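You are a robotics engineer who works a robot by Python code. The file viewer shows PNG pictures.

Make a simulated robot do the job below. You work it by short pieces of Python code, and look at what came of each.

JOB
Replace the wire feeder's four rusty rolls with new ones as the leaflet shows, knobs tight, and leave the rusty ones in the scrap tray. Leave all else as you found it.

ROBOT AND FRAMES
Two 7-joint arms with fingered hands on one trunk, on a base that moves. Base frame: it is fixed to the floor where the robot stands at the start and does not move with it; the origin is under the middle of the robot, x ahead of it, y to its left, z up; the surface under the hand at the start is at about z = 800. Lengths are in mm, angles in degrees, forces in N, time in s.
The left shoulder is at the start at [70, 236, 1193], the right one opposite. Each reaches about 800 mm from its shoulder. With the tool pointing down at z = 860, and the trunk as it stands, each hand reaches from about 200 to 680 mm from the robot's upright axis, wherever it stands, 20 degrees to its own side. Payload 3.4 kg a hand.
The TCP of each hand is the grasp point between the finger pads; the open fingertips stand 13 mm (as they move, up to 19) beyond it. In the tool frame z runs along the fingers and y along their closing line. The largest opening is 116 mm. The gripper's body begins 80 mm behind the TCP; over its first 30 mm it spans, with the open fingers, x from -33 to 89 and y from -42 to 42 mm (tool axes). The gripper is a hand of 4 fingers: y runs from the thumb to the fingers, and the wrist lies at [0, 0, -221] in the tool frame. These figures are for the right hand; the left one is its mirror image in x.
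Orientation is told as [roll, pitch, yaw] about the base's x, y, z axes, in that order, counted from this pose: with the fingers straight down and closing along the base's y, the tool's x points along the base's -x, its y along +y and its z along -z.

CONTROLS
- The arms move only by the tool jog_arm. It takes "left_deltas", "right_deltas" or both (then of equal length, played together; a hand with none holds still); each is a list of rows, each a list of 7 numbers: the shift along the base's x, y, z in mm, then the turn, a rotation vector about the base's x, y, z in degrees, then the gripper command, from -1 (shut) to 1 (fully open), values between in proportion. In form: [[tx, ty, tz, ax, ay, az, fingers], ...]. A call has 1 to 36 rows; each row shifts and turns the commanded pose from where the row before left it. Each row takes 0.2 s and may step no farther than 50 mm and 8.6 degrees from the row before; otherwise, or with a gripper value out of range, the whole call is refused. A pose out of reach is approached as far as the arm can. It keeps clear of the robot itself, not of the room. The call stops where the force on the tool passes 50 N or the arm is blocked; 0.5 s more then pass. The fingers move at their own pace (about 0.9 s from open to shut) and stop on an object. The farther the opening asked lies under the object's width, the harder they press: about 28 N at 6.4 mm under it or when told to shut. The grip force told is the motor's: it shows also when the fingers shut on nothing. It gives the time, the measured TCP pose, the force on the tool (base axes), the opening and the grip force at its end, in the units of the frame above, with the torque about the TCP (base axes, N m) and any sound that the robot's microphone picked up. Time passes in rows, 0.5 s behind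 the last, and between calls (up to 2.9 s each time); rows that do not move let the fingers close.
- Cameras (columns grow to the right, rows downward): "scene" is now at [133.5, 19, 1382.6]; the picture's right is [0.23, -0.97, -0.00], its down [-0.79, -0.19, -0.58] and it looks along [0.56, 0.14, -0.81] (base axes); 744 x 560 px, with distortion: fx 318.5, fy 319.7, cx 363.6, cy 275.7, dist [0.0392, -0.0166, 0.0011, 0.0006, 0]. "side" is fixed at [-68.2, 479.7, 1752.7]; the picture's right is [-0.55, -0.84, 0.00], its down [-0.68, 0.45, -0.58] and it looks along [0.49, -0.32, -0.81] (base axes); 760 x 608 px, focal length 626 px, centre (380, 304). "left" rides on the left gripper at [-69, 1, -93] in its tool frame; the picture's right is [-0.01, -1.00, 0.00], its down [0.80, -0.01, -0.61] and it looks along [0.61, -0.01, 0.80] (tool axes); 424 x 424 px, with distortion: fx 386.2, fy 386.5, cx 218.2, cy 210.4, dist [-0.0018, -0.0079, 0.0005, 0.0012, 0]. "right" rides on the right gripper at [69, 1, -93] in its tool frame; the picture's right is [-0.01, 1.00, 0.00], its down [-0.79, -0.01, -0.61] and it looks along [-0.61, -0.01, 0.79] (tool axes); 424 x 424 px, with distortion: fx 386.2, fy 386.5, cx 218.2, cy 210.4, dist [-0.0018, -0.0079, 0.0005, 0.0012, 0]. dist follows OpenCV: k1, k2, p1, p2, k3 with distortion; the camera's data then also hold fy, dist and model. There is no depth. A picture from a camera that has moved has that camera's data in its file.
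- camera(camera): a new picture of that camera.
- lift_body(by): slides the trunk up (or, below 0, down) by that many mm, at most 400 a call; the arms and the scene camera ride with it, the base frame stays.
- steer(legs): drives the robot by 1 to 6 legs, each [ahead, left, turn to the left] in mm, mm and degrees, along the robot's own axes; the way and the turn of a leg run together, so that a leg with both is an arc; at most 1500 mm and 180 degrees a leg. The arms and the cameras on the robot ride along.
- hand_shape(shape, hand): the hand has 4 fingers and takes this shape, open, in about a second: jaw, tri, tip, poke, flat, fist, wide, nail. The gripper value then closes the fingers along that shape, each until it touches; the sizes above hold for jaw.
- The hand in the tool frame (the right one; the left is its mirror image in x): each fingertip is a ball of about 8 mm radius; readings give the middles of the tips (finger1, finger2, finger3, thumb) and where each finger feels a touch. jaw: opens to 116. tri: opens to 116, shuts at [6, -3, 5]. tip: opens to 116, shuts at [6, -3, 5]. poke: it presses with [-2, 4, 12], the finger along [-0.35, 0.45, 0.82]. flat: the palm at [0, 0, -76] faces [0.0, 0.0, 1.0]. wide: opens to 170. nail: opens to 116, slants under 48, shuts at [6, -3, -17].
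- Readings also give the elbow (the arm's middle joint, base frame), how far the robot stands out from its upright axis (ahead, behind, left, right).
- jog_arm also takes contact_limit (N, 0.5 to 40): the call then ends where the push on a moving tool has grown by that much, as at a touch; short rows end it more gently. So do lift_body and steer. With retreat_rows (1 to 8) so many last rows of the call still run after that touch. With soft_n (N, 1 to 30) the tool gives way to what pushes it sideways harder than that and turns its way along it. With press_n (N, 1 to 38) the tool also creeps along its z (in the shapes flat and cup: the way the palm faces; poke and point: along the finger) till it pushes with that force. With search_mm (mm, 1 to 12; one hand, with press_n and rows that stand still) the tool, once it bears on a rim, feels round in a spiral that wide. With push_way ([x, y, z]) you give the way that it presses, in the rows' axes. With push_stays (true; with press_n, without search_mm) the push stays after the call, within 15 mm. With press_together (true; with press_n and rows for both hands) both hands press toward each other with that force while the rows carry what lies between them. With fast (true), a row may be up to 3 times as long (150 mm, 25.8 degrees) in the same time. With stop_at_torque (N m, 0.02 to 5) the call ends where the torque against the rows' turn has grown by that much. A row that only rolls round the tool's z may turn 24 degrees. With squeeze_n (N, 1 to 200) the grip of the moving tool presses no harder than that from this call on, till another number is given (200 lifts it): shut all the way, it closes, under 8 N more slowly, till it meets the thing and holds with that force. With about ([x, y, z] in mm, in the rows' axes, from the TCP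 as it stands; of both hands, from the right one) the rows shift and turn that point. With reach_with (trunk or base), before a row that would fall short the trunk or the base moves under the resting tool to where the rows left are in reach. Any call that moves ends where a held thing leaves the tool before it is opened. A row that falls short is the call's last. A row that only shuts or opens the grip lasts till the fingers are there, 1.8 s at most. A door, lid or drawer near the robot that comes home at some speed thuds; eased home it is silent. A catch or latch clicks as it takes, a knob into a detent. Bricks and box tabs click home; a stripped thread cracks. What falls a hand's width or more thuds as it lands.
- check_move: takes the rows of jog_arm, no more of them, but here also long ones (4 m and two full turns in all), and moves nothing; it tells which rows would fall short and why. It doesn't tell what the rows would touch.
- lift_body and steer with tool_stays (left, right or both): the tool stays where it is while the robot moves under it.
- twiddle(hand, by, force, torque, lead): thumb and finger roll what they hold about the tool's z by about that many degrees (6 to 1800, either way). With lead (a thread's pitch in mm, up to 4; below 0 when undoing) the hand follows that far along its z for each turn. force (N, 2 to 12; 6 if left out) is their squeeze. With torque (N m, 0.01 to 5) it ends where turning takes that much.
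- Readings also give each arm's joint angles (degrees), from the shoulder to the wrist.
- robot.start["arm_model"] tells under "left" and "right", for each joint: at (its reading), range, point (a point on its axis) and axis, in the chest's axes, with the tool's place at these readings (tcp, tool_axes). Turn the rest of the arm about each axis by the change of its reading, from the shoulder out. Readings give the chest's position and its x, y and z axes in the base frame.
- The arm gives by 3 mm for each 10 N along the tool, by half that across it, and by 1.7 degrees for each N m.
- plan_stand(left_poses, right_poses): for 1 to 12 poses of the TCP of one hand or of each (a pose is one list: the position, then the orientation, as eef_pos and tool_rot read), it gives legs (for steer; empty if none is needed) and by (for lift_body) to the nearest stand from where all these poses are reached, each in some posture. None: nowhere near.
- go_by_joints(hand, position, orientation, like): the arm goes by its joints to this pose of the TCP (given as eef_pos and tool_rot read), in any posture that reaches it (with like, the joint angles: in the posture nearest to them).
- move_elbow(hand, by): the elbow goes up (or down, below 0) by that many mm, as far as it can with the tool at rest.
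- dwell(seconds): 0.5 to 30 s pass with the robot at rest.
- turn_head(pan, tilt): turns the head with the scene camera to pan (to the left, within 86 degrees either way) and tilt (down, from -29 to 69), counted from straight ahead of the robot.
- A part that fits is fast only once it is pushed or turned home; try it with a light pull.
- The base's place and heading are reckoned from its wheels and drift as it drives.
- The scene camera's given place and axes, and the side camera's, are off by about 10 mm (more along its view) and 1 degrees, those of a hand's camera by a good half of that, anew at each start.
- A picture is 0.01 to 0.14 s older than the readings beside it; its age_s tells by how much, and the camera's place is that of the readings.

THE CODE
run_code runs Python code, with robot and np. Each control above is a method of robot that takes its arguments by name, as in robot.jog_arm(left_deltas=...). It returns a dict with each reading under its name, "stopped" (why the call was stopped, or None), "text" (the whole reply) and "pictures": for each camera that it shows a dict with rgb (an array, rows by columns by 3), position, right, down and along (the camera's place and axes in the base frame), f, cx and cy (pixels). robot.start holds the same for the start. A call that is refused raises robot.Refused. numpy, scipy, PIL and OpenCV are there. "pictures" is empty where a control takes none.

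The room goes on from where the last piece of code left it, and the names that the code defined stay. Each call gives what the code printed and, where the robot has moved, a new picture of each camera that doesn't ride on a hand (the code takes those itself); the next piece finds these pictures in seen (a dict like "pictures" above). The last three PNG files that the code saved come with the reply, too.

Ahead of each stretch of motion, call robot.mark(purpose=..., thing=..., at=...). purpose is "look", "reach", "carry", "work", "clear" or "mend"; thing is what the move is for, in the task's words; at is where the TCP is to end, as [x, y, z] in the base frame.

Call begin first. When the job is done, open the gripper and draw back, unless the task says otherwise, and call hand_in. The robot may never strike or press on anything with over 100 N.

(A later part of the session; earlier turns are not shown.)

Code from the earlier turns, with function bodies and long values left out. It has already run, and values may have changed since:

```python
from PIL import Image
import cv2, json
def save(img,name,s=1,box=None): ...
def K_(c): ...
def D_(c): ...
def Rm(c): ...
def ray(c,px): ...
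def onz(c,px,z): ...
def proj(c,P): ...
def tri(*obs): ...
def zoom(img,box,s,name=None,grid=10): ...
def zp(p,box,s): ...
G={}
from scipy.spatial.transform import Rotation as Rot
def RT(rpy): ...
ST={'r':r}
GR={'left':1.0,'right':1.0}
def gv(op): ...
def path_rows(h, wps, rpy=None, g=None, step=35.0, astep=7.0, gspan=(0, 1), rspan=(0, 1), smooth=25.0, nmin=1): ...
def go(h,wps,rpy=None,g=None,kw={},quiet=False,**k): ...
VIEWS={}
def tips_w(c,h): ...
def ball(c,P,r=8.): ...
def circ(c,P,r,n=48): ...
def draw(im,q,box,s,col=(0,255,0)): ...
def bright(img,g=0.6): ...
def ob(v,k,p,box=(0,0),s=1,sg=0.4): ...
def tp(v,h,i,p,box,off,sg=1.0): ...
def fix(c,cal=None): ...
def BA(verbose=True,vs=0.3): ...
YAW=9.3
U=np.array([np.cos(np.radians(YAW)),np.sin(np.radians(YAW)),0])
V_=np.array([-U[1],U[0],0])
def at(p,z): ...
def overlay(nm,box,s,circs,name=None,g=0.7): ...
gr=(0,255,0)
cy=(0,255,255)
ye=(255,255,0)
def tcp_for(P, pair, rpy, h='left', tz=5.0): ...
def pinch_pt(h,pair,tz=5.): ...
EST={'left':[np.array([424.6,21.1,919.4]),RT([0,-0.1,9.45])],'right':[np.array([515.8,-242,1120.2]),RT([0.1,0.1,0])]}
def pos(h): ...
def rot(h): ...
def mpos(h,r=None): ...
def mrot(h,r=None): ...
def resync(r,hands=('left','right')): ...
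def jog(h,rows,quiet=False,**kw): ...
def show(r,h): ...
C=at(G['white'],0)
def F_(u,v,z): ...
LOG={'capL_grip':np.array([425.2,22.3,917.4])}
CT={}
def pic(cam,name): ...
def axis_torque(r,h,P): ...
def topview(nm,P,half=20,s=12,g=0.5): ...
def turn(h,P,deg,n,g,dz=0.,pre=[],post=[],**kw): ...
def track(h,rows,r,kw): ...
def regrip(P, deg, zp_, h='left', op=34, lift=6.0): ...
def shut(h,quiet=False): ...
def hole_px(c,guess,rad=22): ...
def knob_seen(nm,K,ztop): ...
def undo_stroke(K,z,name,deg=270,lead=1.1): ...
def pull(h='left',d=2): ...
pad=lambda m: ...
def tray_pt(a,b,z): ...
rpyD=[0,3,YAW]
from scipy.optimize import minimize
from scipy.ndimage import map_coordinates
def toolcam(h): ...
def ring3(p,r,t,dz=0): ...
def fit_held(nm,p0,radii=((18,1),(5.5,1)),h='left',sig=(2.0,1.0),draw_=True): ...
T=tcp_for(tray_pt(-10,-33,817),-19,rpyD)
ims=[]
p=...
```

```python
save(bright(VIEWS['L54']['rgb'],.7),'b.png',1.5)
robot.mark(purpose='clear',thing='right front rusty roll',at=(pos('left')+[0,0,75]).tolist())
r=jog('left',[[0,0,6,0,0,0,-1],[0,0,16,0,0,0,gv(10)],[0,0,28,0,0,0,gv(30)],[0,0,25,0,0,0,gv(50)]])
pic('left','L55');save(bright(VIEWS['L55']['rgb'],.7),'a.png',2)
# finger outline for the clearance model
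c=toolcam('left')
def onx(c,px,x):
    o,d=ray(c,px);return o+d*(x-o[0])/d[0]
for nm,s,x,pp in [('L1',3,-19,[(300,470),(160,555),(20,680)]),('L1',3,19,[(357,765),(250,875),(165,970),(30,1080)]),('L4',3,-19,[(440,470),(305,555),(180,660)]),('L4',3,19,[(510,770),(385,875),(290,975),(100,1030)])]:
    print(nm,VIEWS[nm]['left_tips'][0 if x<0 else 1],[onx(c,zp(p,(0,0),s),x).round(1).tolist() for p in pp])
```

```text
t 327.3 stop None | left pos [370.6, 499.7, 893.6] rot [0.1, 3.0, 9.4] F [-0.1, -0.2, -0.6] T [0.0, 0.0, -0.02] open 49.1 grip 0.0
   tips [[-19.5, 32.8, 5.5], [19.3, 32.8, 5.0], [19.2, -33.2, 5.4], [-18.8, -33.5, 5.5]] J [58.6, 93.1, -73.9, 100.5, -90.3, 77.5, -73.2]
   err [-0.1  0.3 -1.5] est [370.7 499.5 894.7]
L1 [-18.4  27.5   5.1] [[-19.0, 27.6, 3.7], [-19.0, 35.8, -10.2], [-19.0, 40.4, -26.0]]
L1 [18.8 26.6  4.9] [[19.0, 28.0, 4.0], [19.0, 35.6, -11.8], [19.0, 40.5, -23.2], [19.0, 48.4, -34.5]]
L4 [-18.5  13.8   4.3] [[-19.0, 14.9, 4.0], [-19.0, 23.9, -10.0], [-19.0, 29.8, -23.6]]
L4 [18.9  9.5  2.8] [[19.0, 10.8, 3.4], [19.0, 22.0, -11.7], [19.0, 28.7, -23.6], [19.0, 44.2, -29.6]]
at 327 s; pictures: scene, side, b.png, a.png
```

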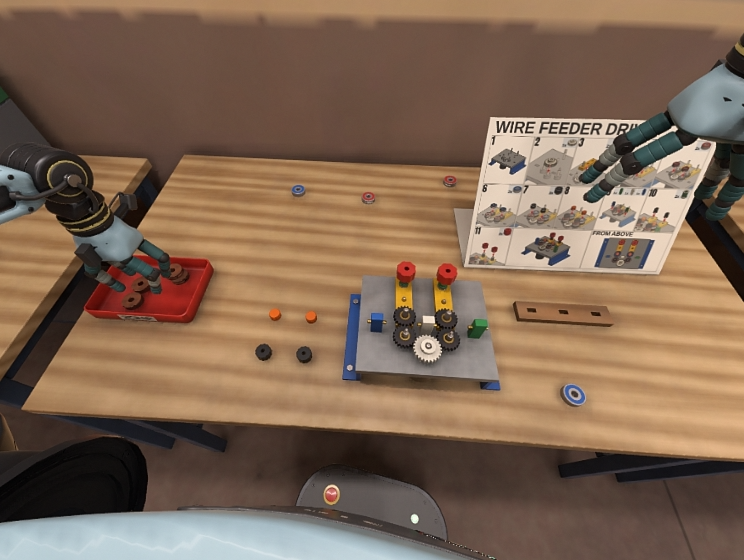

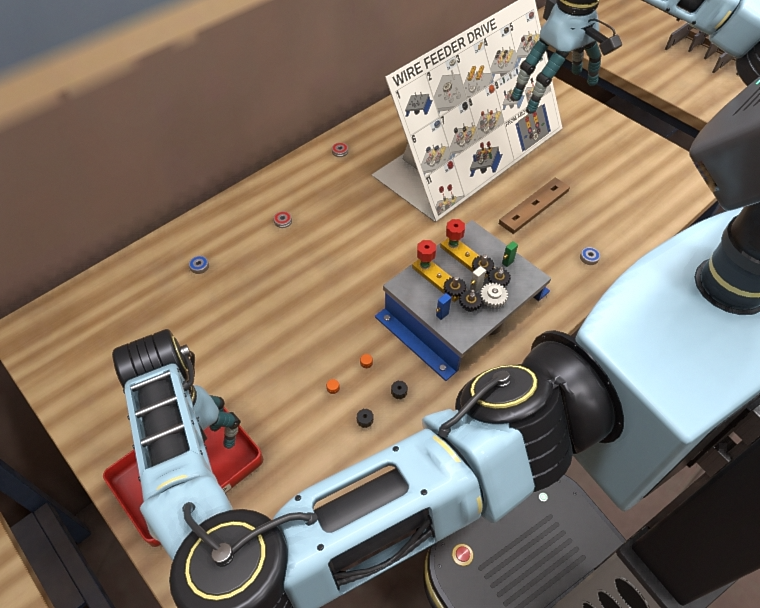

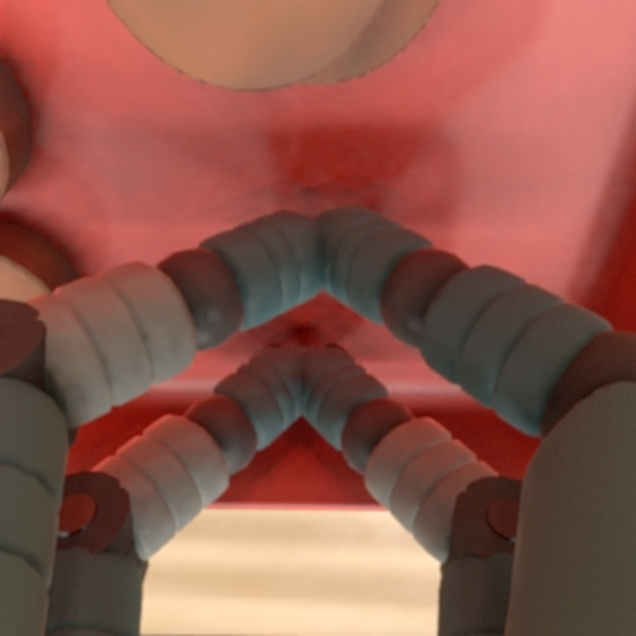

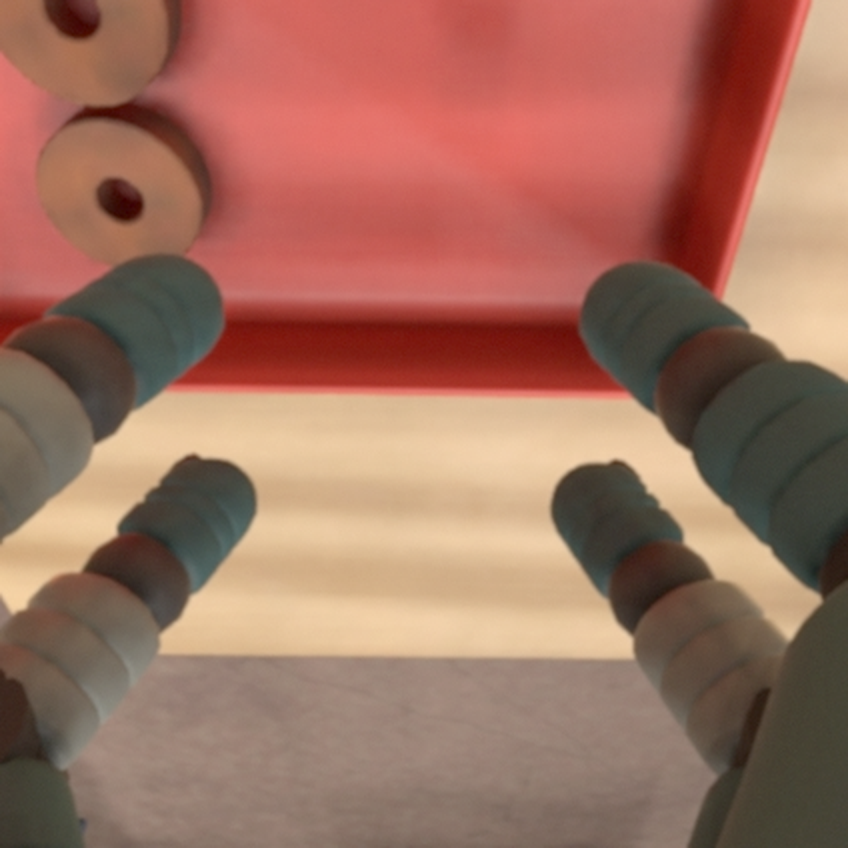

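```python
pic('scene','S55');zoom(VIEWS['S55']['rgb'],(80,235,230,330),9,'a.png')
# clearance model in feeder coordinates (u,v,z)
def sd_box(P,c,hs):
    q=np.abs(P-c)-hs;return np.linalg.norm(np.maximum(q,0),axis=1)+np.minimum(q.max(1),0)
def sd_cyl(P,u,v,r,top):
    a=np.hypot(P[:,0]-u,P[:,1]-v)-r;b=P[:,2]-top
    return np.hypot(np.maximum(a,0),np.maximum(b,0))+np.minimum(np.maximum(a,b),0)
def obst(P,rolls,skip):
    D={}
    for n,v in (('white',0),('blue',84.2),('green',-84.2)):
        D[n]=sd_box(P,[0,v,893],[6.5,10,25]);D[n+'tube']=sd_box(P,[0,v,899],[3.2,16.5,3.2])
    D['hub']=sd_cyl(P,-38,0,12,900.5);D['disc']=sd_cyl(P,-38,0,23,893)
    for n,u,v in (('dL',-18.7,36),('dR',-18.7,-36),('pL',18.7,36),('pR',18.7,-36)):
        if n==skip: continue
        D[n+'gear']=sd_cyl(P,u,v,20.5,893)
        D[n+'pin']=sd_cyl(P,u,v,5,913) if n[0]=='p' else np.minimum(sd_cyl(P,u,v,3,914),sd_cyl(P,u,v,5,904))
        if n in rolls: D[n+'roll']=sd_cyl(P,u,v,18,905)
    for v in (36,-36): D['red%d'%v]=sd_cyl(P,90,v,16,933)
    return D
def clear4(n,yaw,zb,ys=(14,20.5),rolls=()):
    u0=-18.7 if n[0]=='d' else 18.7;v0=36 if n[1]=='L' else -36
    best=(99,'')
    for y in ys:
        pts_=[];rad=[]
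        for sx in (-19,19):
            for sy in (-1,1):
                for t in np.linspace(0,1,8): pts_.append([sx,sy*(y+9.5*t),15.5*t]);rad.append(8)
                for t in np.linspace(0,1,8): pts_.append([sx,sy*(y+9.5+12*t),15.5+24*t]);rad.append(9.3)
        P=np.array(pts_)@Rot.from_euler('z',yaw,degrees=True).as_matrix().T+[u0,v0,zb]
        for k,d in obst(P,rolls,n).items():
            m=(d-rad).min()
            if m<best[0]: best=(round(m,1),k)
    return best
for n,rolls,zs in (('dL',(),(903,906,909,912)),('pL',('dL','dR'),(914,916,918))):
    print(n)
    for yaw in range(-90,91,10): print(yaw,[(float(a),b) for a,b in [clear4(n,yaw,z,rolls=rolls) for z in zs]])
```

```text
dL
-90 [(-7.1, 'whitetube'), (-4.2, 'whitetube'), (-1.2, 'whitetube'), (-1.0, 'white')]
-80 [(-4.8, 'hub'), (-3.0, 'whitetube'), (-0.5, 'whitetube'), (1.7, 'white')]
-70 [(-5.3, 'hub'), (-2.4, 'hub'), (-0.3, 'pLpin'), (1.1, 'pLpin')]
-60 [(-6.9, 'pLpin'), (-5.6, 'pLpin'), (-4.1, 'pLpin'), (-2.6, 'pLpin')]
-50 [(-7.3, 'pLpin'), (-6.5, 'pLpin'), (-5.5, 'pLpin'), (-4.3, 'pLpin')]
-40 [(-3.3, 'pLpin'), (-3.3, 'pLpin'), (-3.3, 'pLpin'), (-3.0, 'pLpin')]
-30 [(-3.4, 'white'), (-3.4, 'white'), (-3.4, 'white'), (-3.4, 'white')]
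-20 [(-6.9, 'white'), (-6.6, 'white'), (-6.6, 'white'), (-6.6, 'white')]
-10 [(-10.0, 'white'), (-10.0, 'white'), (-9.5, 'white'), (-8.2, 'white')]
0 [(-9.7, 'white'), (-8.9, 'white'), (-7.9, 'white'), (-6.4, 'white')]
10 [(-8.8, 'white'), (-6.3, 'white'), (-4.8, 'white'), (-3.3, 'white')]
20 [(-5.2, 'hub'), (-3.0, 'white'), (-1.0, 'white'), (0.5, 'blue')]
30 [(-3.5, 'hub'), (-1.3, 'hub'), (0.5, 'pLpin'), (0.5, 'pLpin')]
40 [(-3.3, 'pLpin'), (-3.3, 'pLpin'), (-3.3, 'pLpin'), (-3.0, 'pLpin')]
50 [(-7.8, 'white'), (-6.5, 'pLpin'), (-5.5, 'pLpin'), (-4.3, 'pLpin')]
60 [(-9.9, 'white'), (-8.9, 'white'), (-8.1, 'white'), (-7.2, 'white')]
70 [(-9.7, 'white'), (-8.9, 'white'), (-8.3, 'white'), (-7.8, 'white')]
80 [(-7.2, 'whitetube'), (-5.4, 'white'), (-5.2, 'white'), (-4.9, 'white')]
90 [(-7.1, 'whitetube'), (-4.2, 'whitetube'), (-1.2, 'whitetube'), (-1.0, 'white')]
pL
-90 [(-1.0, 'white'), (-1.0, 'white'), (-1.0, 'white')]
-80 [(-4.7, 'white'), (-4.5, 'white'), (-4.3, 'white')]
-70 [(-7.5, 'white'), (-7.3, 'white'), (-6.9, 'white')]
-60 [(-6.3, 'white'), (-5.2, 'white'), (-4.5, 'white')]
-50 [(-2.1, 'dLpin'), (-1.1, 'dLpin'), (-0.3, 'dLpin')]
-40 [(-0.8, 'dLpin'), (-0.5, 'dLpin'), (0.3, 'dLpin')]
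-30 [(1.0, 'dLroll'), (2.7, 'dLpin'), (3.2, 'dLpin')]
-20 [(1.0, 'dLroll'), (2.2, 'blue'), (3.1, 'blue')]
-10 [(-2.3, 'white'), (-1.1, 'white'), (-0.2, 'white')]
0 [(-5.2, 'white'), (-4.3, 'white'), (-3.3, 'white')]
10 [(-7.6, 'white'), (-6.8, 'white'), (-5.5, 'white')]
20 [(-6.6, 'white'), (-6.6, 'white'), (-6.6, 'white')]
30 [(-3.4, 'white'), (-3.3, 'white'), (-2.8, 'white')]
40 [(-0.8, 'dLpin'), (-0.7, 'white'), (-0.7, 'white')]
50 [(-2.1, 'dLpin'), (-1.1, 'dLpin'), (-0.3, 'dLpin')]
60 [(-0.4, 'dLpin'), (0.6, 'dLpin'), (1.8, 'dLpin')]
70 [(1.0, 'dLroll'), (3.0, 'dLroll'), (4.9, 'white')]
80 [(1.4, 'dLroll'), (1.7, 'white'), (1.7, 'white')]
90 [(-1.0, 'white'), (-1.0, 'white'), (-1.0, 'white')]
at 327 s; pictures: a.png
```

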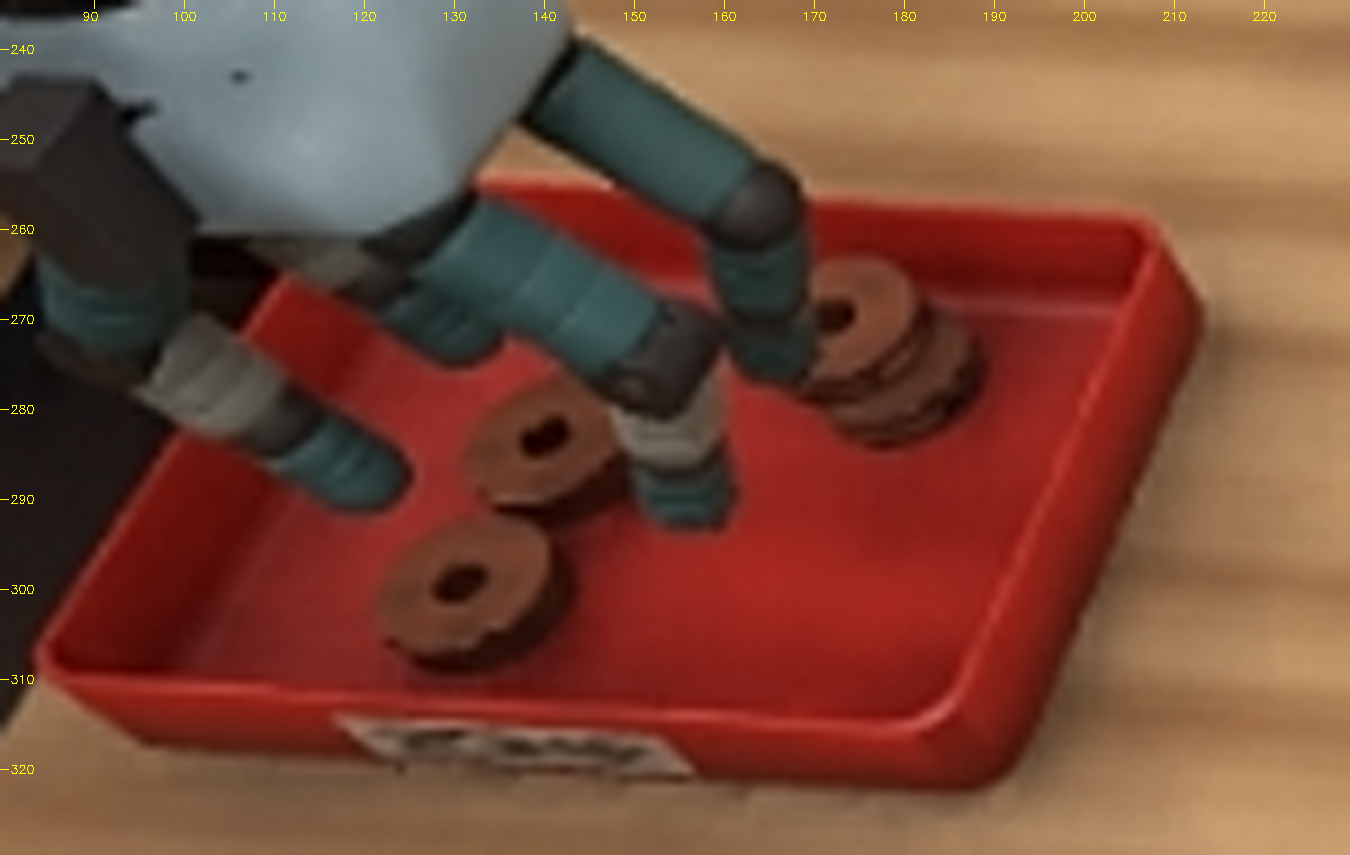

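```python
Sx=fix(VIEWS['S0']);Dx=fix(VIEWS['D0'])
def uv(P): return np.array([(P-C)@U,(P-C)@V_,P[2]])
for p in [(20,409),(300,431),(744,457),(183,153),(330,160),(480,166)]: P=onz(Sx,p,801);print('table',P,uv(P))
for p in [(0,321),(200,204),(380,102)]: P=onz(Dx,p,801);print('back',P,uv(P))
print('railtop',tri((fix(VIEWS['L1']),zp((456,852),(0,0),3)),(fix(VIEWS['L9']),zp((327,965),(0,0),3)),(fix(VIEWS['L0']),zp((607,551),(0,0),2))))
print('railtop',tri((fix(VIEWS['L1']),zp((597,869),(0,0),3)),(fix(VIEWS['L9']),zp((477,982),(0,0),3)),(fix(VIEWS['L0']),zp((687,551),(0,0),2))))
for k in ('nR1','nR2','nB1','nB2','leaf'): print(k,G[k],uv(G[k]))
print(tri((Sx,(490.5,114)),(Dx,(385.5,76))), tri((Sx,(454,207.5)),(Dx,(372,175))))
a=zoom(VIEWS['S0']['rgb'],(130,0,520,220),4,grid=20)
Image.fromarray(a).save('a.png')
zoom(VIEWS['D0']['rgb'],(0,0,460,340),3,'b.png',grid=20)
save(bright(np.hstack([VIEWS[k]['rgb'] for k in ('L0','L24','L25')]),.6),'c.png',1.5)
```

```text
table [134.5 619.8 801. ] [-152.6  673.9  801. ]
table [204.9 150.2 801. ] [-159.   199.1  801. ]
table [ 329.9 -541.5  801. ] [-147.5 -503.7  801. ]
table [842.4 741.3 801. ] [565.6 679.4 801. ]
table [914.6 308.4 801. ] [566.9 240.5 801. ]
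table [ 985.9 -123.8  801. ] [ 567.4 -197.5  801. ]
back [844.4 711.2 801. ] [562.8 649.4 801. ]
back [918.4 286.2 801. ] [567.1 218.  801. ]
back [ 996.1 -214.3  801. ] [ 562.9 -288.5  801. ]
railtop (array([-55.7,  39.9, 637.6]), [0.6, 2.2, 1.6])
railtop (array([-50.9, -43.2, 641.6]), [1.5, 2.5, 1.4])
nR1 [781.3 164.3 812. ] [412.1 119.8 812. ]
nR2 [898.3 -42.5 812. ] [ 494.1 -103.2  812. ]
nB1 [764.4 355.5 812. ] [426.3 311.2 812. ]
nB2 [ 367.1 -291.1  812. ] [ -70.3 -262.7  812. ]
leaf [605.6 -94.6 805.8] [ 196.8 -107.3  805.8]
(array([ 752.9,  -68. , 1067.5]), [0.3, 0.3]) (array([795.2, -62.4, 800.6]), [0.4, 0.4])
at 327 s; pictures: a.png, b.png, c.png
```

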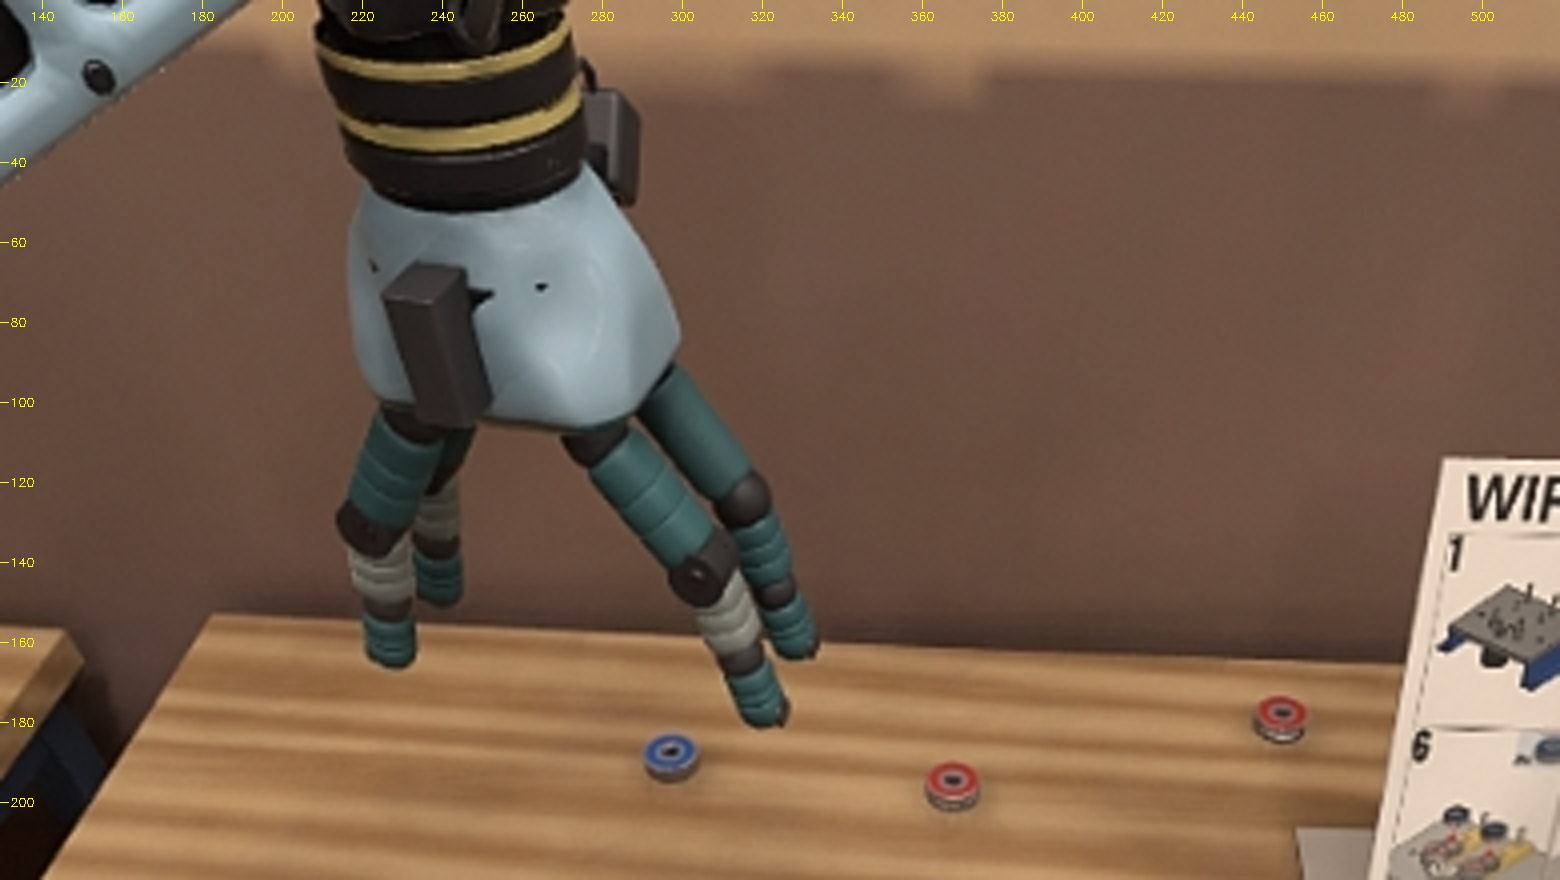

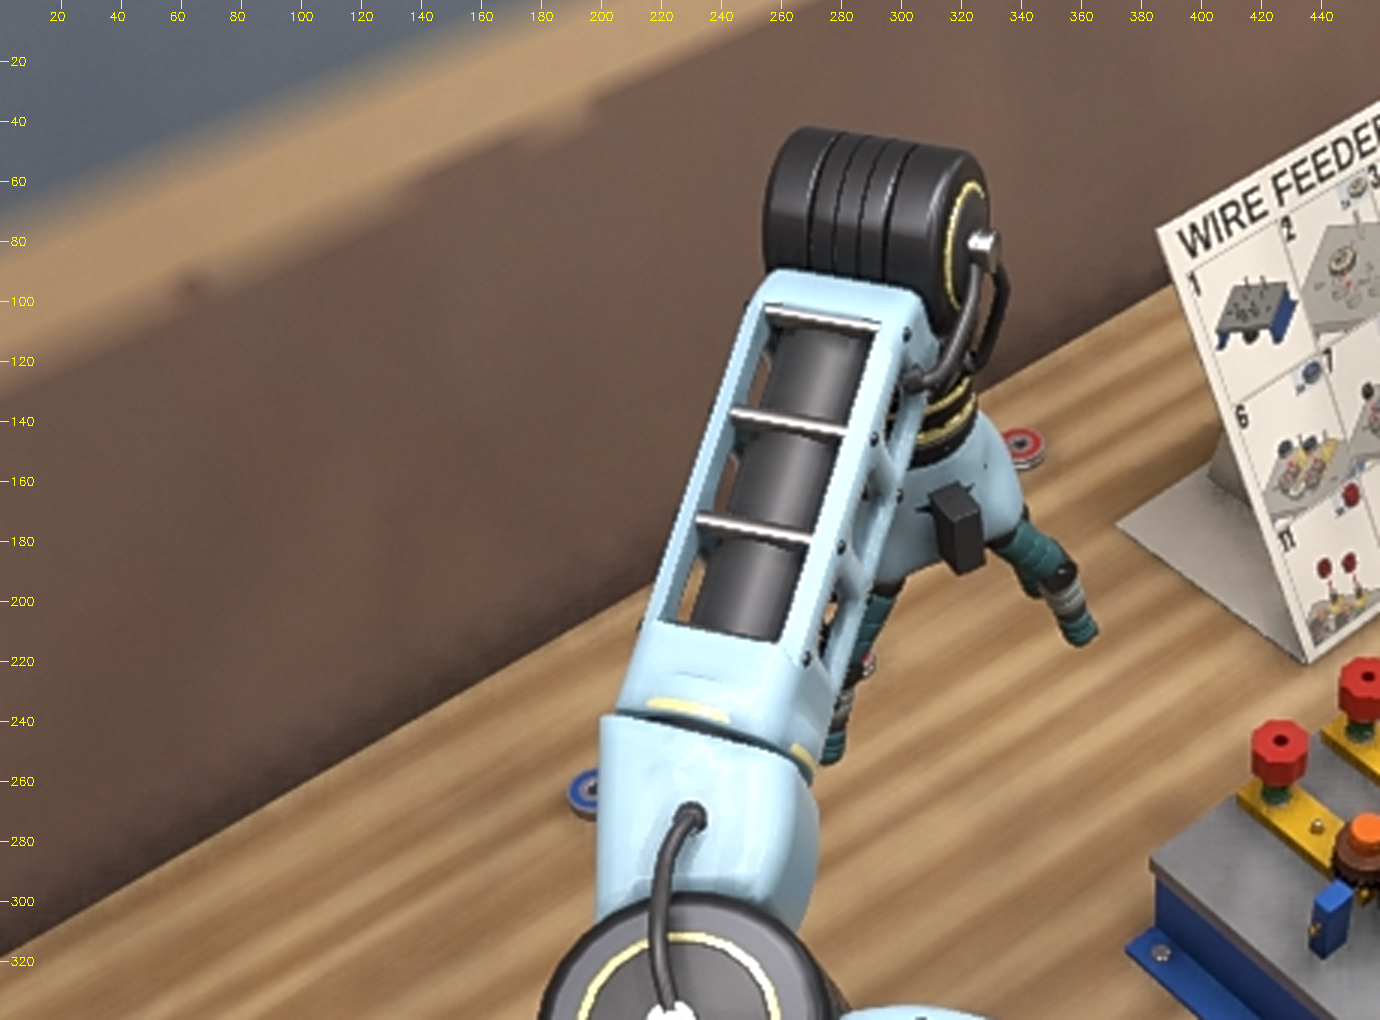

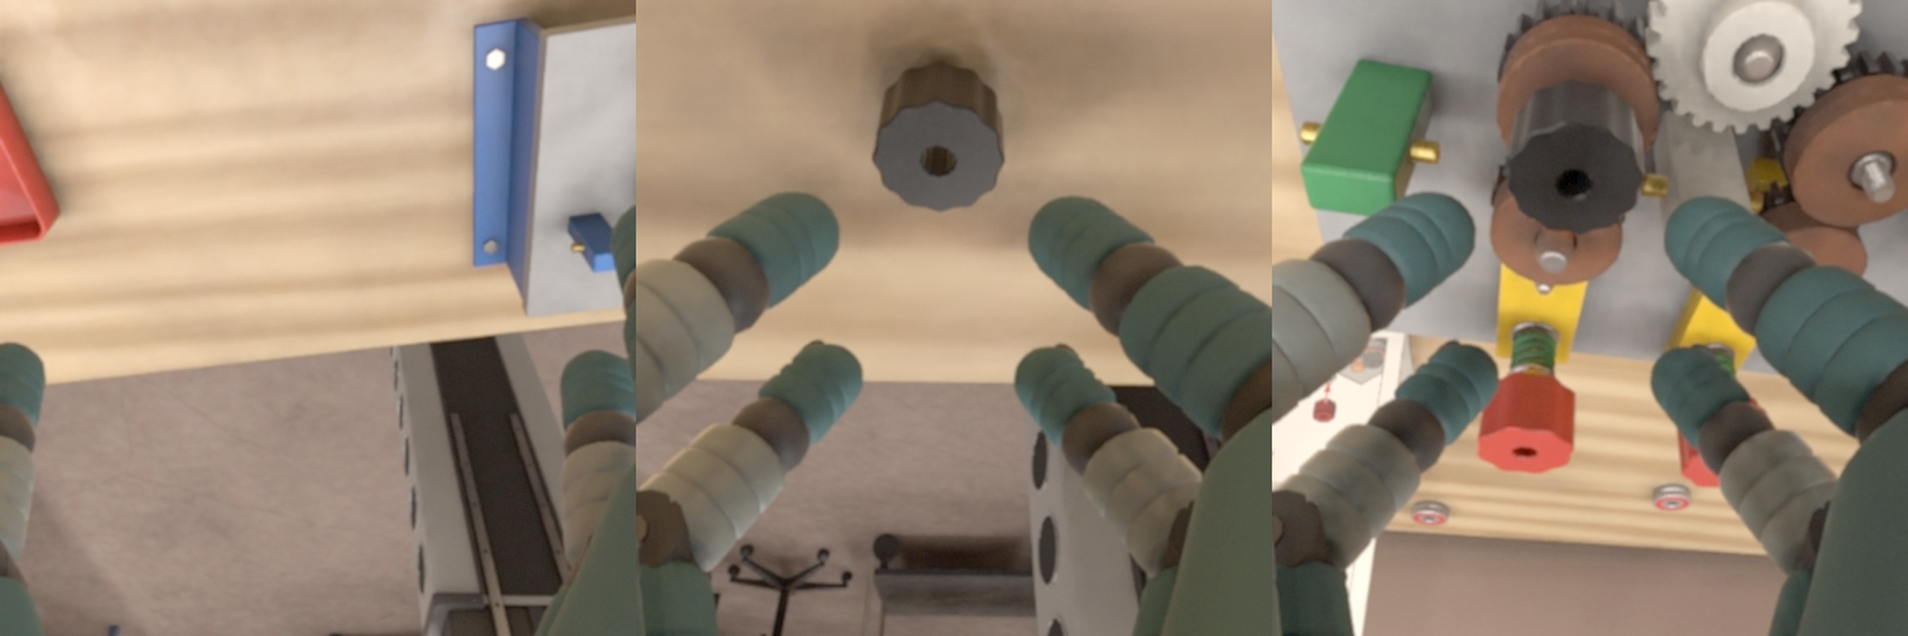

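```python
robot.mark(purpose='reach',thing='first new red roll',at=[781,164,814])
r=robot.hand_shape(shape='jaw',hand='left');ST['r']=r;GR['left']=1.
def drive(legs,**kw):
    b0=np.array(ST['r']['robot x, y, heading'],float)
    r=robot.steer(legs=legs,**kw);b1=np.array(r['robot x, y, heading'],float)
    Rz=Rot.from_euler('z',b1[2]-b0[2],degrees=True).as_matrix();ST['r']=r
    for h in ('left','right'):
        p=Rz@(EST[h][0]-[b0[0],b0[1],0])+[b1[0],b1[1],0];R_=Rz@EST[h][1]
        e=mpos(h,r)-p;k=.4 if np.linalg.norm(e)<4 else 1
        er=Rot.from_matrix(RT(mrot(h,r))@R_.T).as_rotvec()
        EST[h]=[p+k*e,Rot.from_rotvec(k*er).as_matrix()@R_];print(h,'e',e)
    print('base',b1,r['stopped'],'chest',r['chest position']);show(r,'left');return r
r=drive([[190,0,0]])
pic('scene','S56');pic('side','D56')
rpy=[0,0,YAW+29]
print(robot.check_move(left_deltas=path_rows('left',[at(G['nR1'],880),at(G['nR1'],813)],rpy,gv(46)))['text'])
```

```text
left e [-3.4 -0.1  0.8]
right e [0.5 2.7 0. ]
base [191.3   1.3  -0.4] None chest [194.1, 1.3, 1197.9]
t 330.6 stop None | left pos [561.9, 497.9, 895.5] rot [0.0, 3.1, 9.2] F [0.0, 0.5, -0.3] T [0.01, 0.0, -0.01] open 115.4 grip 0.0
   tips [[-19.0, 66.0, 5.2], [18.5, 65.9, 5.6], [19.1, -66.5, 4.9], [-17.6, -66.2, 5.2]] J [58.6, 93.1, -73.9, 100.5, -90.3, 77.5, -73.2]
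every row is in reach
left fingertips at the last pose, as now bent (base frame): [[754.0, 228.0, 808.0], [724.0, 205.0, 808.0], [806.0, 101.0, 808.0], [835.0, 124.0, 808.0]]
at 331 s; pictures: scene, side
```

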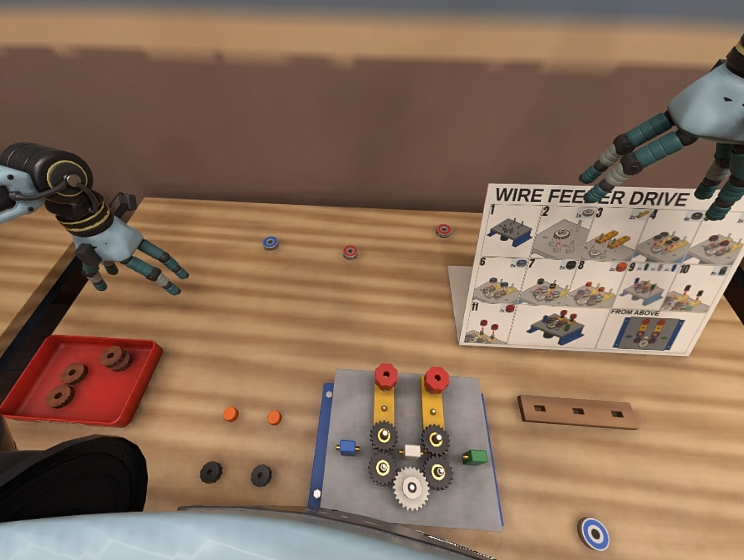

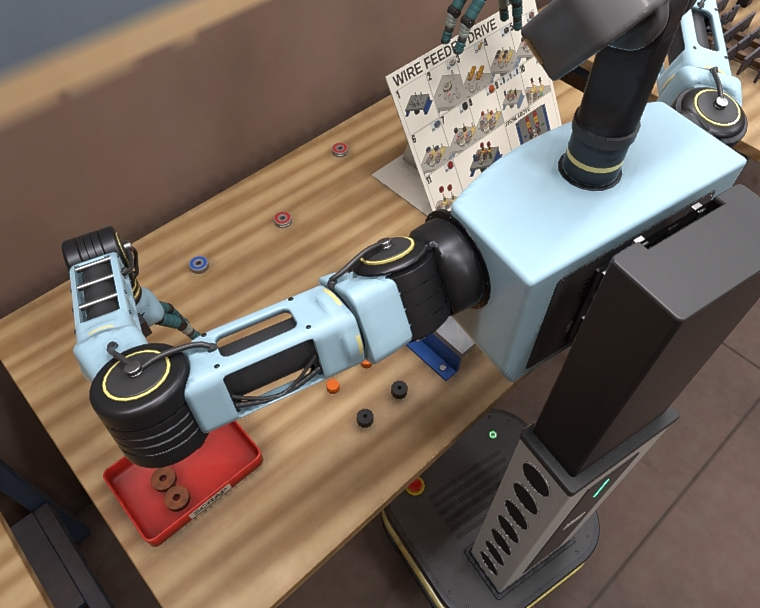

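```python
def rect(c,P,half,s):
    n=int(2*half*s);a=(np.arange(n)-(n-1)/2)/s
    xx,yy=np.meshgrid(a,a);W=np.array(P)+np.stack([xx,yy,0*xx],-1)
    q=proj(c,W.reshape(-1,3)).reshape(n,n,2).astype(np.float32)
    ok=(q[...,0]>0).all() and (q[...,1]>0).all() and (q[...,0]<c['rgb'].shape[1]-1).all() and (q[...,1]<c['rgb'].shape[0]-1).all()
    return cv2.remap(c['rgb'].astype(np.float32),q[...,0],q[...,1],cv2.INTER_CUBIC),ok
def match(ref,new,Pref,Pnew,half=12,search=14,s=3):
    t,ok1=rect(ref,Pref,half,s);w,ok2=rect(new,Pnew,half+search,s)
    if not(ok1 and ok2): return None,0
    m=cv2.matchTemplate(w,t,cv2.TM_CCOEFF_NORMED);iy,ix=np.unravel_index(m.argmax(),m.shape)
    if not(0<iy<m.shape[0]-1 and 0<ix<m.shape[1]-1): return None,0
    dx=.5*(m[iy,ix-1]-m[iy,ix+1])/(m[iy,ix-1]-2*m[iy,ix]+m[iy,ix+1]);dy=.5*(m[iy-1,ix]-m[iy+1,ix])/(m[iy-1,ix]-2*m[iy,ix]+m[iy+1,ix])
    return np.array([(ix+dx)/s-search,(iy+dy)/s-search,0]),m.max()
DRIFT={'R':np.eye(3),'t':np.zeros(3),'a':0.}
def W(P): return DRIFT['R']@np.array(P,float)+DRIFT['t']
FEAT=[('redL',16),('redR',16),('blue',11),('green',11),('white',10),('gear',13),('boltFL',8),('boltNL',8),('h1',14),('h2',14),('h3',14),('nR1',18),('nR2',18),('nB1',18),('nB2',18)]
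def register(nm,ref='S54',skip=(),search=16,thr=0.8):
    A=[];B=[];cr=fix(VIEWS[ref]);cn=fix(VIEWS[nm]);nn=[]
    for k,hf in FEAT:
        if k in skip: continue
        d,q=match(cr,cn,G[k],W(G[k]),hf,search)
        if d is not None and q>thr: A.append(G[k][:2]);B.append((W(G[k])+d)[:2]);nn.append((k,round(float(q),2)))
    A=np.array(A);B=np.array(B);w=np.ones(len(A))
    for it in range(5):
        a0=w@A/w.sum();b0=w@B/w.sum();Hm=((A-a0)*w[:,None]).T@(B-b0)
        an=np.arctan2(Hm[0,1]-Hm[1,0],Hm[0,0]+Hm[1,1]);Rz=Rot.from_euler('z',an).as_matrix()
        t=b0-Rz[:2,:2]@a0;e=B-(A@Rz[:2,:2].T+t);w=1/(1+(np.linalg.norm(e,axis=1)/1.)**2)
    DRIFT.update(R=Rz,t=np.r_[t,0],a=np.degrees(an))
    print('drift deg %.2f'%DRIFT['a'],'at feeder',W(C)-C);print([(n,x.round(1).tolist()) for n,x in zip(nn,e)])
register('S56')
print(W(G['nR1']))
```

```text
drift deg -0.04 at feeder [0.6 0.5 0. ]
[(('redL', 0.92), [0.7, 0.0]), (('redR', 0.93), [0.5, 0.0]), (('blue', 0.86), [0.7, -0.5]), (('green', 0.85), [1.2, -0.2]), (('white', 0.96), [-0.1, 0.1]), (('gear', 0.86), [-0.2, -0.2]), (('boltFL', 0.81), [-0.4, 0.5]), (('boltNL', 0.94), [0.2, 0.1]), (('h1', 0.97), [-0.2, -0.1]), (('h2', 0.98), [-0.4, -0.2]), (('h3', 0.97), [-0.5, -0.1]), (('nR1', 0.92), [-0.3, 0.1]), (('nR2', 0.89), [-0.1, 0.2]), (('nB1', 0.93), [-0.2, 0.0])]
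[782.  164.5 812. ]
at 331 s; pictures: none, as the robot has not moved
```

```python
rpy=[0,0,YAW+29]
P=W(G['nR1'])
r=go('left',[at(P+[-25,35,0],895),at(P,845)],rpy,gv(34),step=36,smooth=45)
pic('left','L57')
def fit_world(nm,P0_,radii,zfix=True,h='left',show_=True):
    # level ring on the table: fit its middle at a known height (or free)
    c=fix(VIEWS[nm]);img=VIEWS[nm]['rgb'].astype(np.float32);t=np.linspace(0,2*np.pi,72,endpoint=False)
    p=np.array(P0_,float)
    for sg in (3,1.0):
        B=np.log(cv2.GaussianBlur(img,(0,0),sg)+8)
        def sc(x):
            pp=np.r_[x[:2],p[2] if zfix else x[2],0,0];s=0
            for r_,w in radii:
                a=proj(c,ring3(pp,r_+.3,t));b=proj(c,ring3(pp,r_-.3,t))
                d=sum((map_coordinates(B[...,k],a.T[::-1],order=1)-map_coordinates(B[...,k],b.T[::-1],order=1))**2 for k in range(3))
                s+=w*np.mean(np.sqrt(np.sqrt(d+1e-5)))
            return -s
        n=2 if zfix else 3
        starts=[p[:n]+np.r_[dx,dy,0][:n] for dx in (-3,0,3) for dy in (-3,0,3)] if sg>2 else [p[:n]]
        best=min((minimize(sc,q,method='Nelder-Mead',options=dict(initial_simplex=np.vstack([q,q+np.eye(n)]),xatol=.02,fatol=1e-5)) for q in starts),key=lambda s:s.fun)
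        p[:n]=best.x
    return p
cs=[(P,18,cy),(P,5.5,gr),(P,10,ye),(at(P,801),18,ye)]
overlay('L57',(100,60,320,260),6,cs,'a.png');
```

```text
t 334.8 stop None | left pos [781.2, 165.0, 845.0] rot [0.3, 0.0, 38.3] F [0.3, -0.2, -0.6] T [-0.01, 0.04, -0.03] open 34.6 grip 0.1
   tips [[-18.8, 25.2, 4.0], [18.3, 25.4, 3.9], [19.1, -25.4, 5.1], [-18.4, -25.2, 4.3]] J [69.3, 21.3, -76.4, 56.3, -109.3, 84.2, -17.9]
   err [-0.8  0.5  0. ] est [781.8 164.6 845. ]
at 335 s; pictures: scene, side, a.png
```

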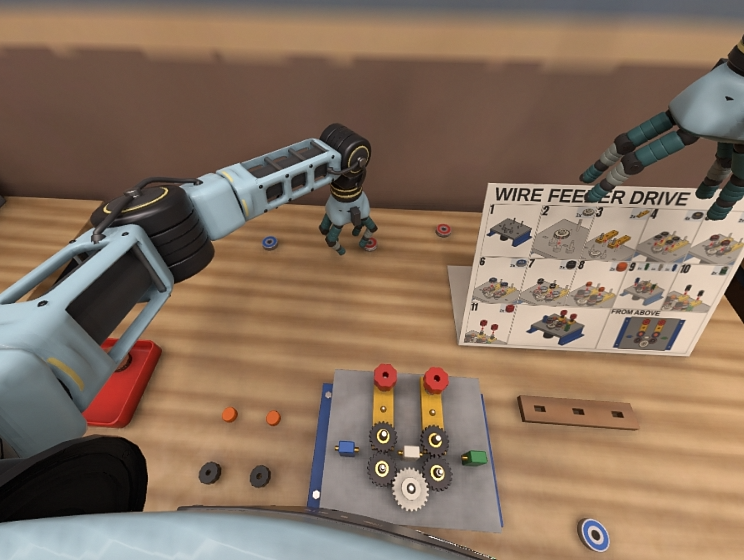

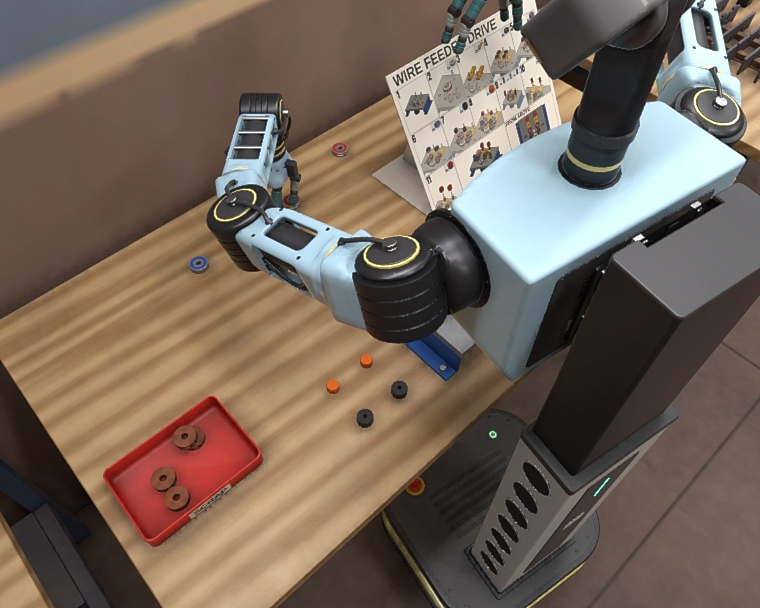

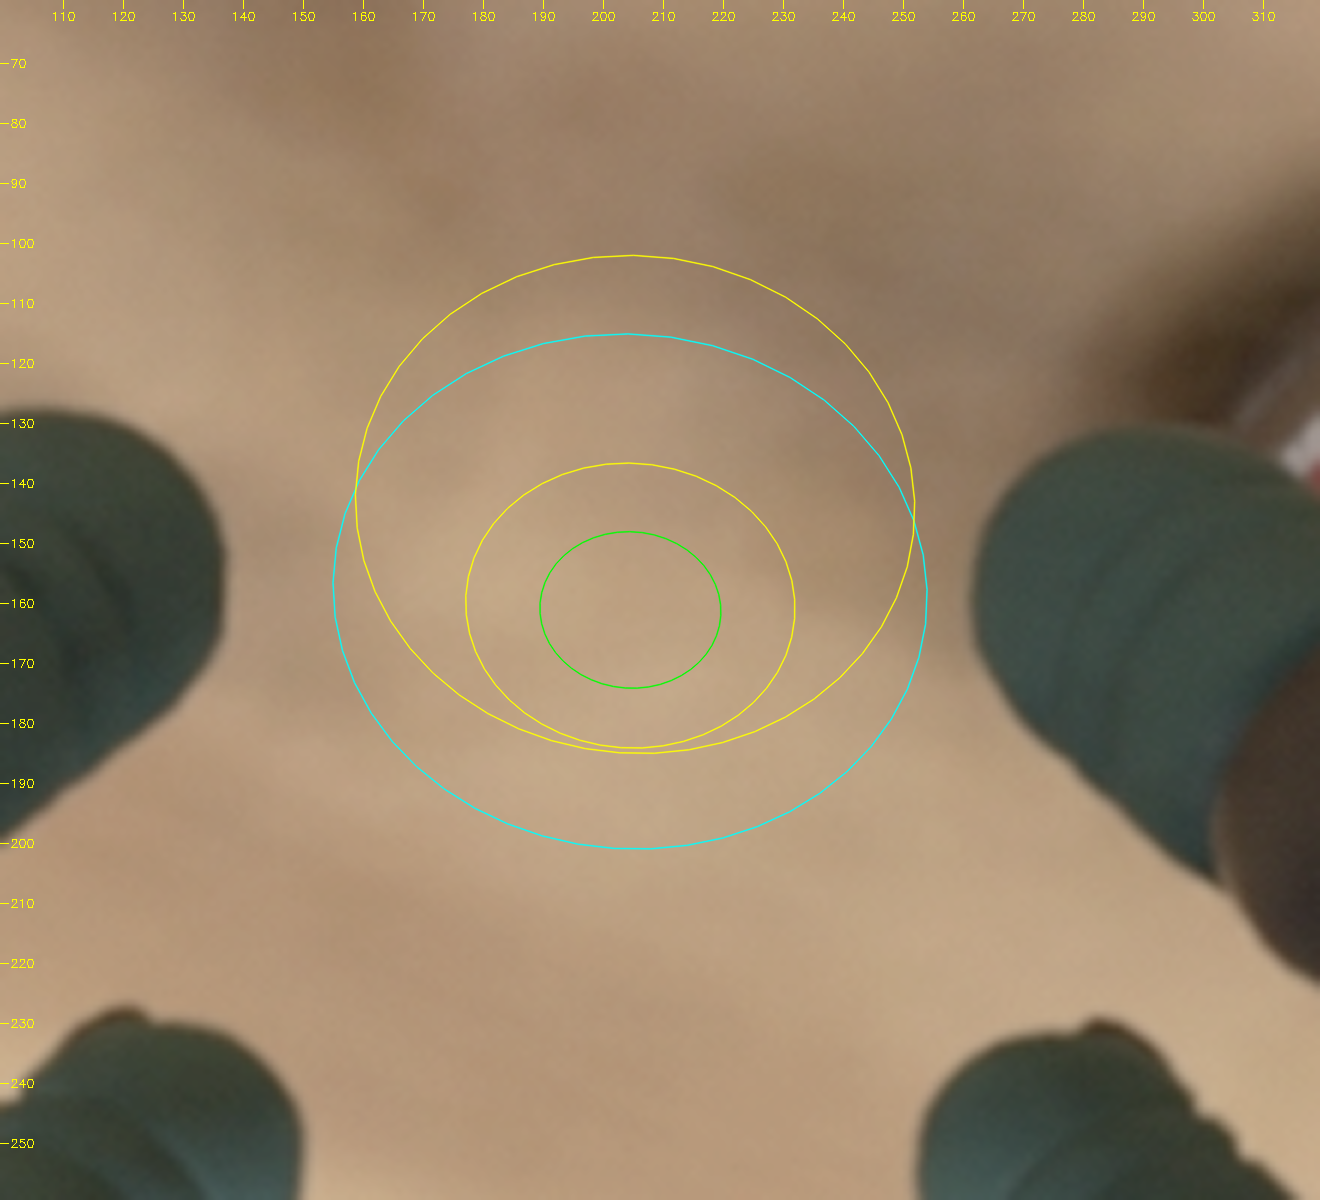

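```python
print(r['text'])
pic('scene','S57');pic('side','D57')
save(bright(VIEWS['L57']['rgb'],.7),'a.png',2)
a=zoom(VIEWS['S56']['rgb'],(300,200,420,280),7);b=zoom(VIEWS['S57']['rgb'],(300,200,420,280),7)
a2=zoom(VIEWS['D56']['rgb'],(240,160,360,240),7);b2=zoom(VIEWS['D57']['rgb'],(240,160,360,240),7)
Image.fromarray(np.vstack([np.hstack([a,b]),np.hstack([a2,b2])])).save('b.png')
print(onz(fix(VIEWS['S57']),(371,242),812))
sv=[EST['left'][0].copy(),EST['left'][1].copy()];g_=GR['left']
EST['left']=[np.array([564,498,895.]),RT([0,3,9.2])];GR['left']=1
rows=np.array(path_rows('left',[at(P+[-25,35,0],895),at(P,845)],rpy,gv(34),step=36,smooth=45))
EST['left']=sv;GR['left']=g_
print(np.array([564,498,895.])+np.cumsum(rows[:,:3],0))
```

```text
clock: 334.8
left_eef_pos: [781.2, 165.0, 845.0]
left_tool_rot: [0.3, 0.0, 38.3]
left_force: [0.3, -0.2, -0.6]
left_torque: [-0.01, 0.04, -0.03]
left_opening: 34.6
left_gripper_force: 0.1
left_shape: jaw
left_fingertips: [[-18.8, 25.2, 4.0], [18.3, 25.4, 3.9], [19.1, -25.4, 5.1], [-18.4, -25.2, 4.3]]
left_joint angles: [69.3, 21.3, -76.4, 56.3, -109.3, 84.2, -17.9]
left_elbow: [513.2, 307.5, 1111.4]
right_eef_pos: [706.5, -242.5, 1119.3]
right_tool_rot: [0.1, 0.1, -0.1]
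right_force: [0.3, -0.2, 0.6]
right_torque: [-0.03, 0.02, 0.02]
right_opening: 116.0
right_gripper_force: 0.0
right_shape: jaw
right_fingertips: [[18.9, 65.7, 4.6], [-18.6, 65.7, 4.6], [-18.4, -66.0, 5.4], [19.6, -66.5, 4.9]]
right_joint angles: [101.7, 45.2, -80.4, 84.9, -83.1, 108.3, 131.5]
right_elbow: [471.2, -409.5, 1248.0]
left joints allow a turn about the tool's z of: [150.0, -200.0]
trunk travel left (down, up): [-704.0, 236.0]
robot x, y, heading: [191.2, 1.3, -0.4]
stands out: [670.0, 263.0, 381.0, 480.0]
chest position: [197.2, -0.1, 1197.5]
chest axes: [[1.0, -0.0019, -0.0034], [0.0019, 1.0, 0.0004], [0.0034, -0.0004, 1.0]]
head pan, tilt: [13.4, 54.4]
[817.4 120.6 812. ]
[[575.  481.  895. ]
 [588.4 460.2 895. ]
 [603.8 436.5 895. ]
 [620.7 410.2 895. ]
 [638.9 382.2 895. ]
 [657.8 352.9 895. ]
 [677.2 323.  895. ]
 [696.5 293.1 895. ]
 [715.4 263.8 895. ]
 [733.6 235.8 894.9]
 [750.5 209.9 890.8]
 [764.5 189.1 878.2]
 [774.3 175.3 860.4]
 [782.  164.5 845. ]]
at 335 s; pictures: a.png, b.png
```

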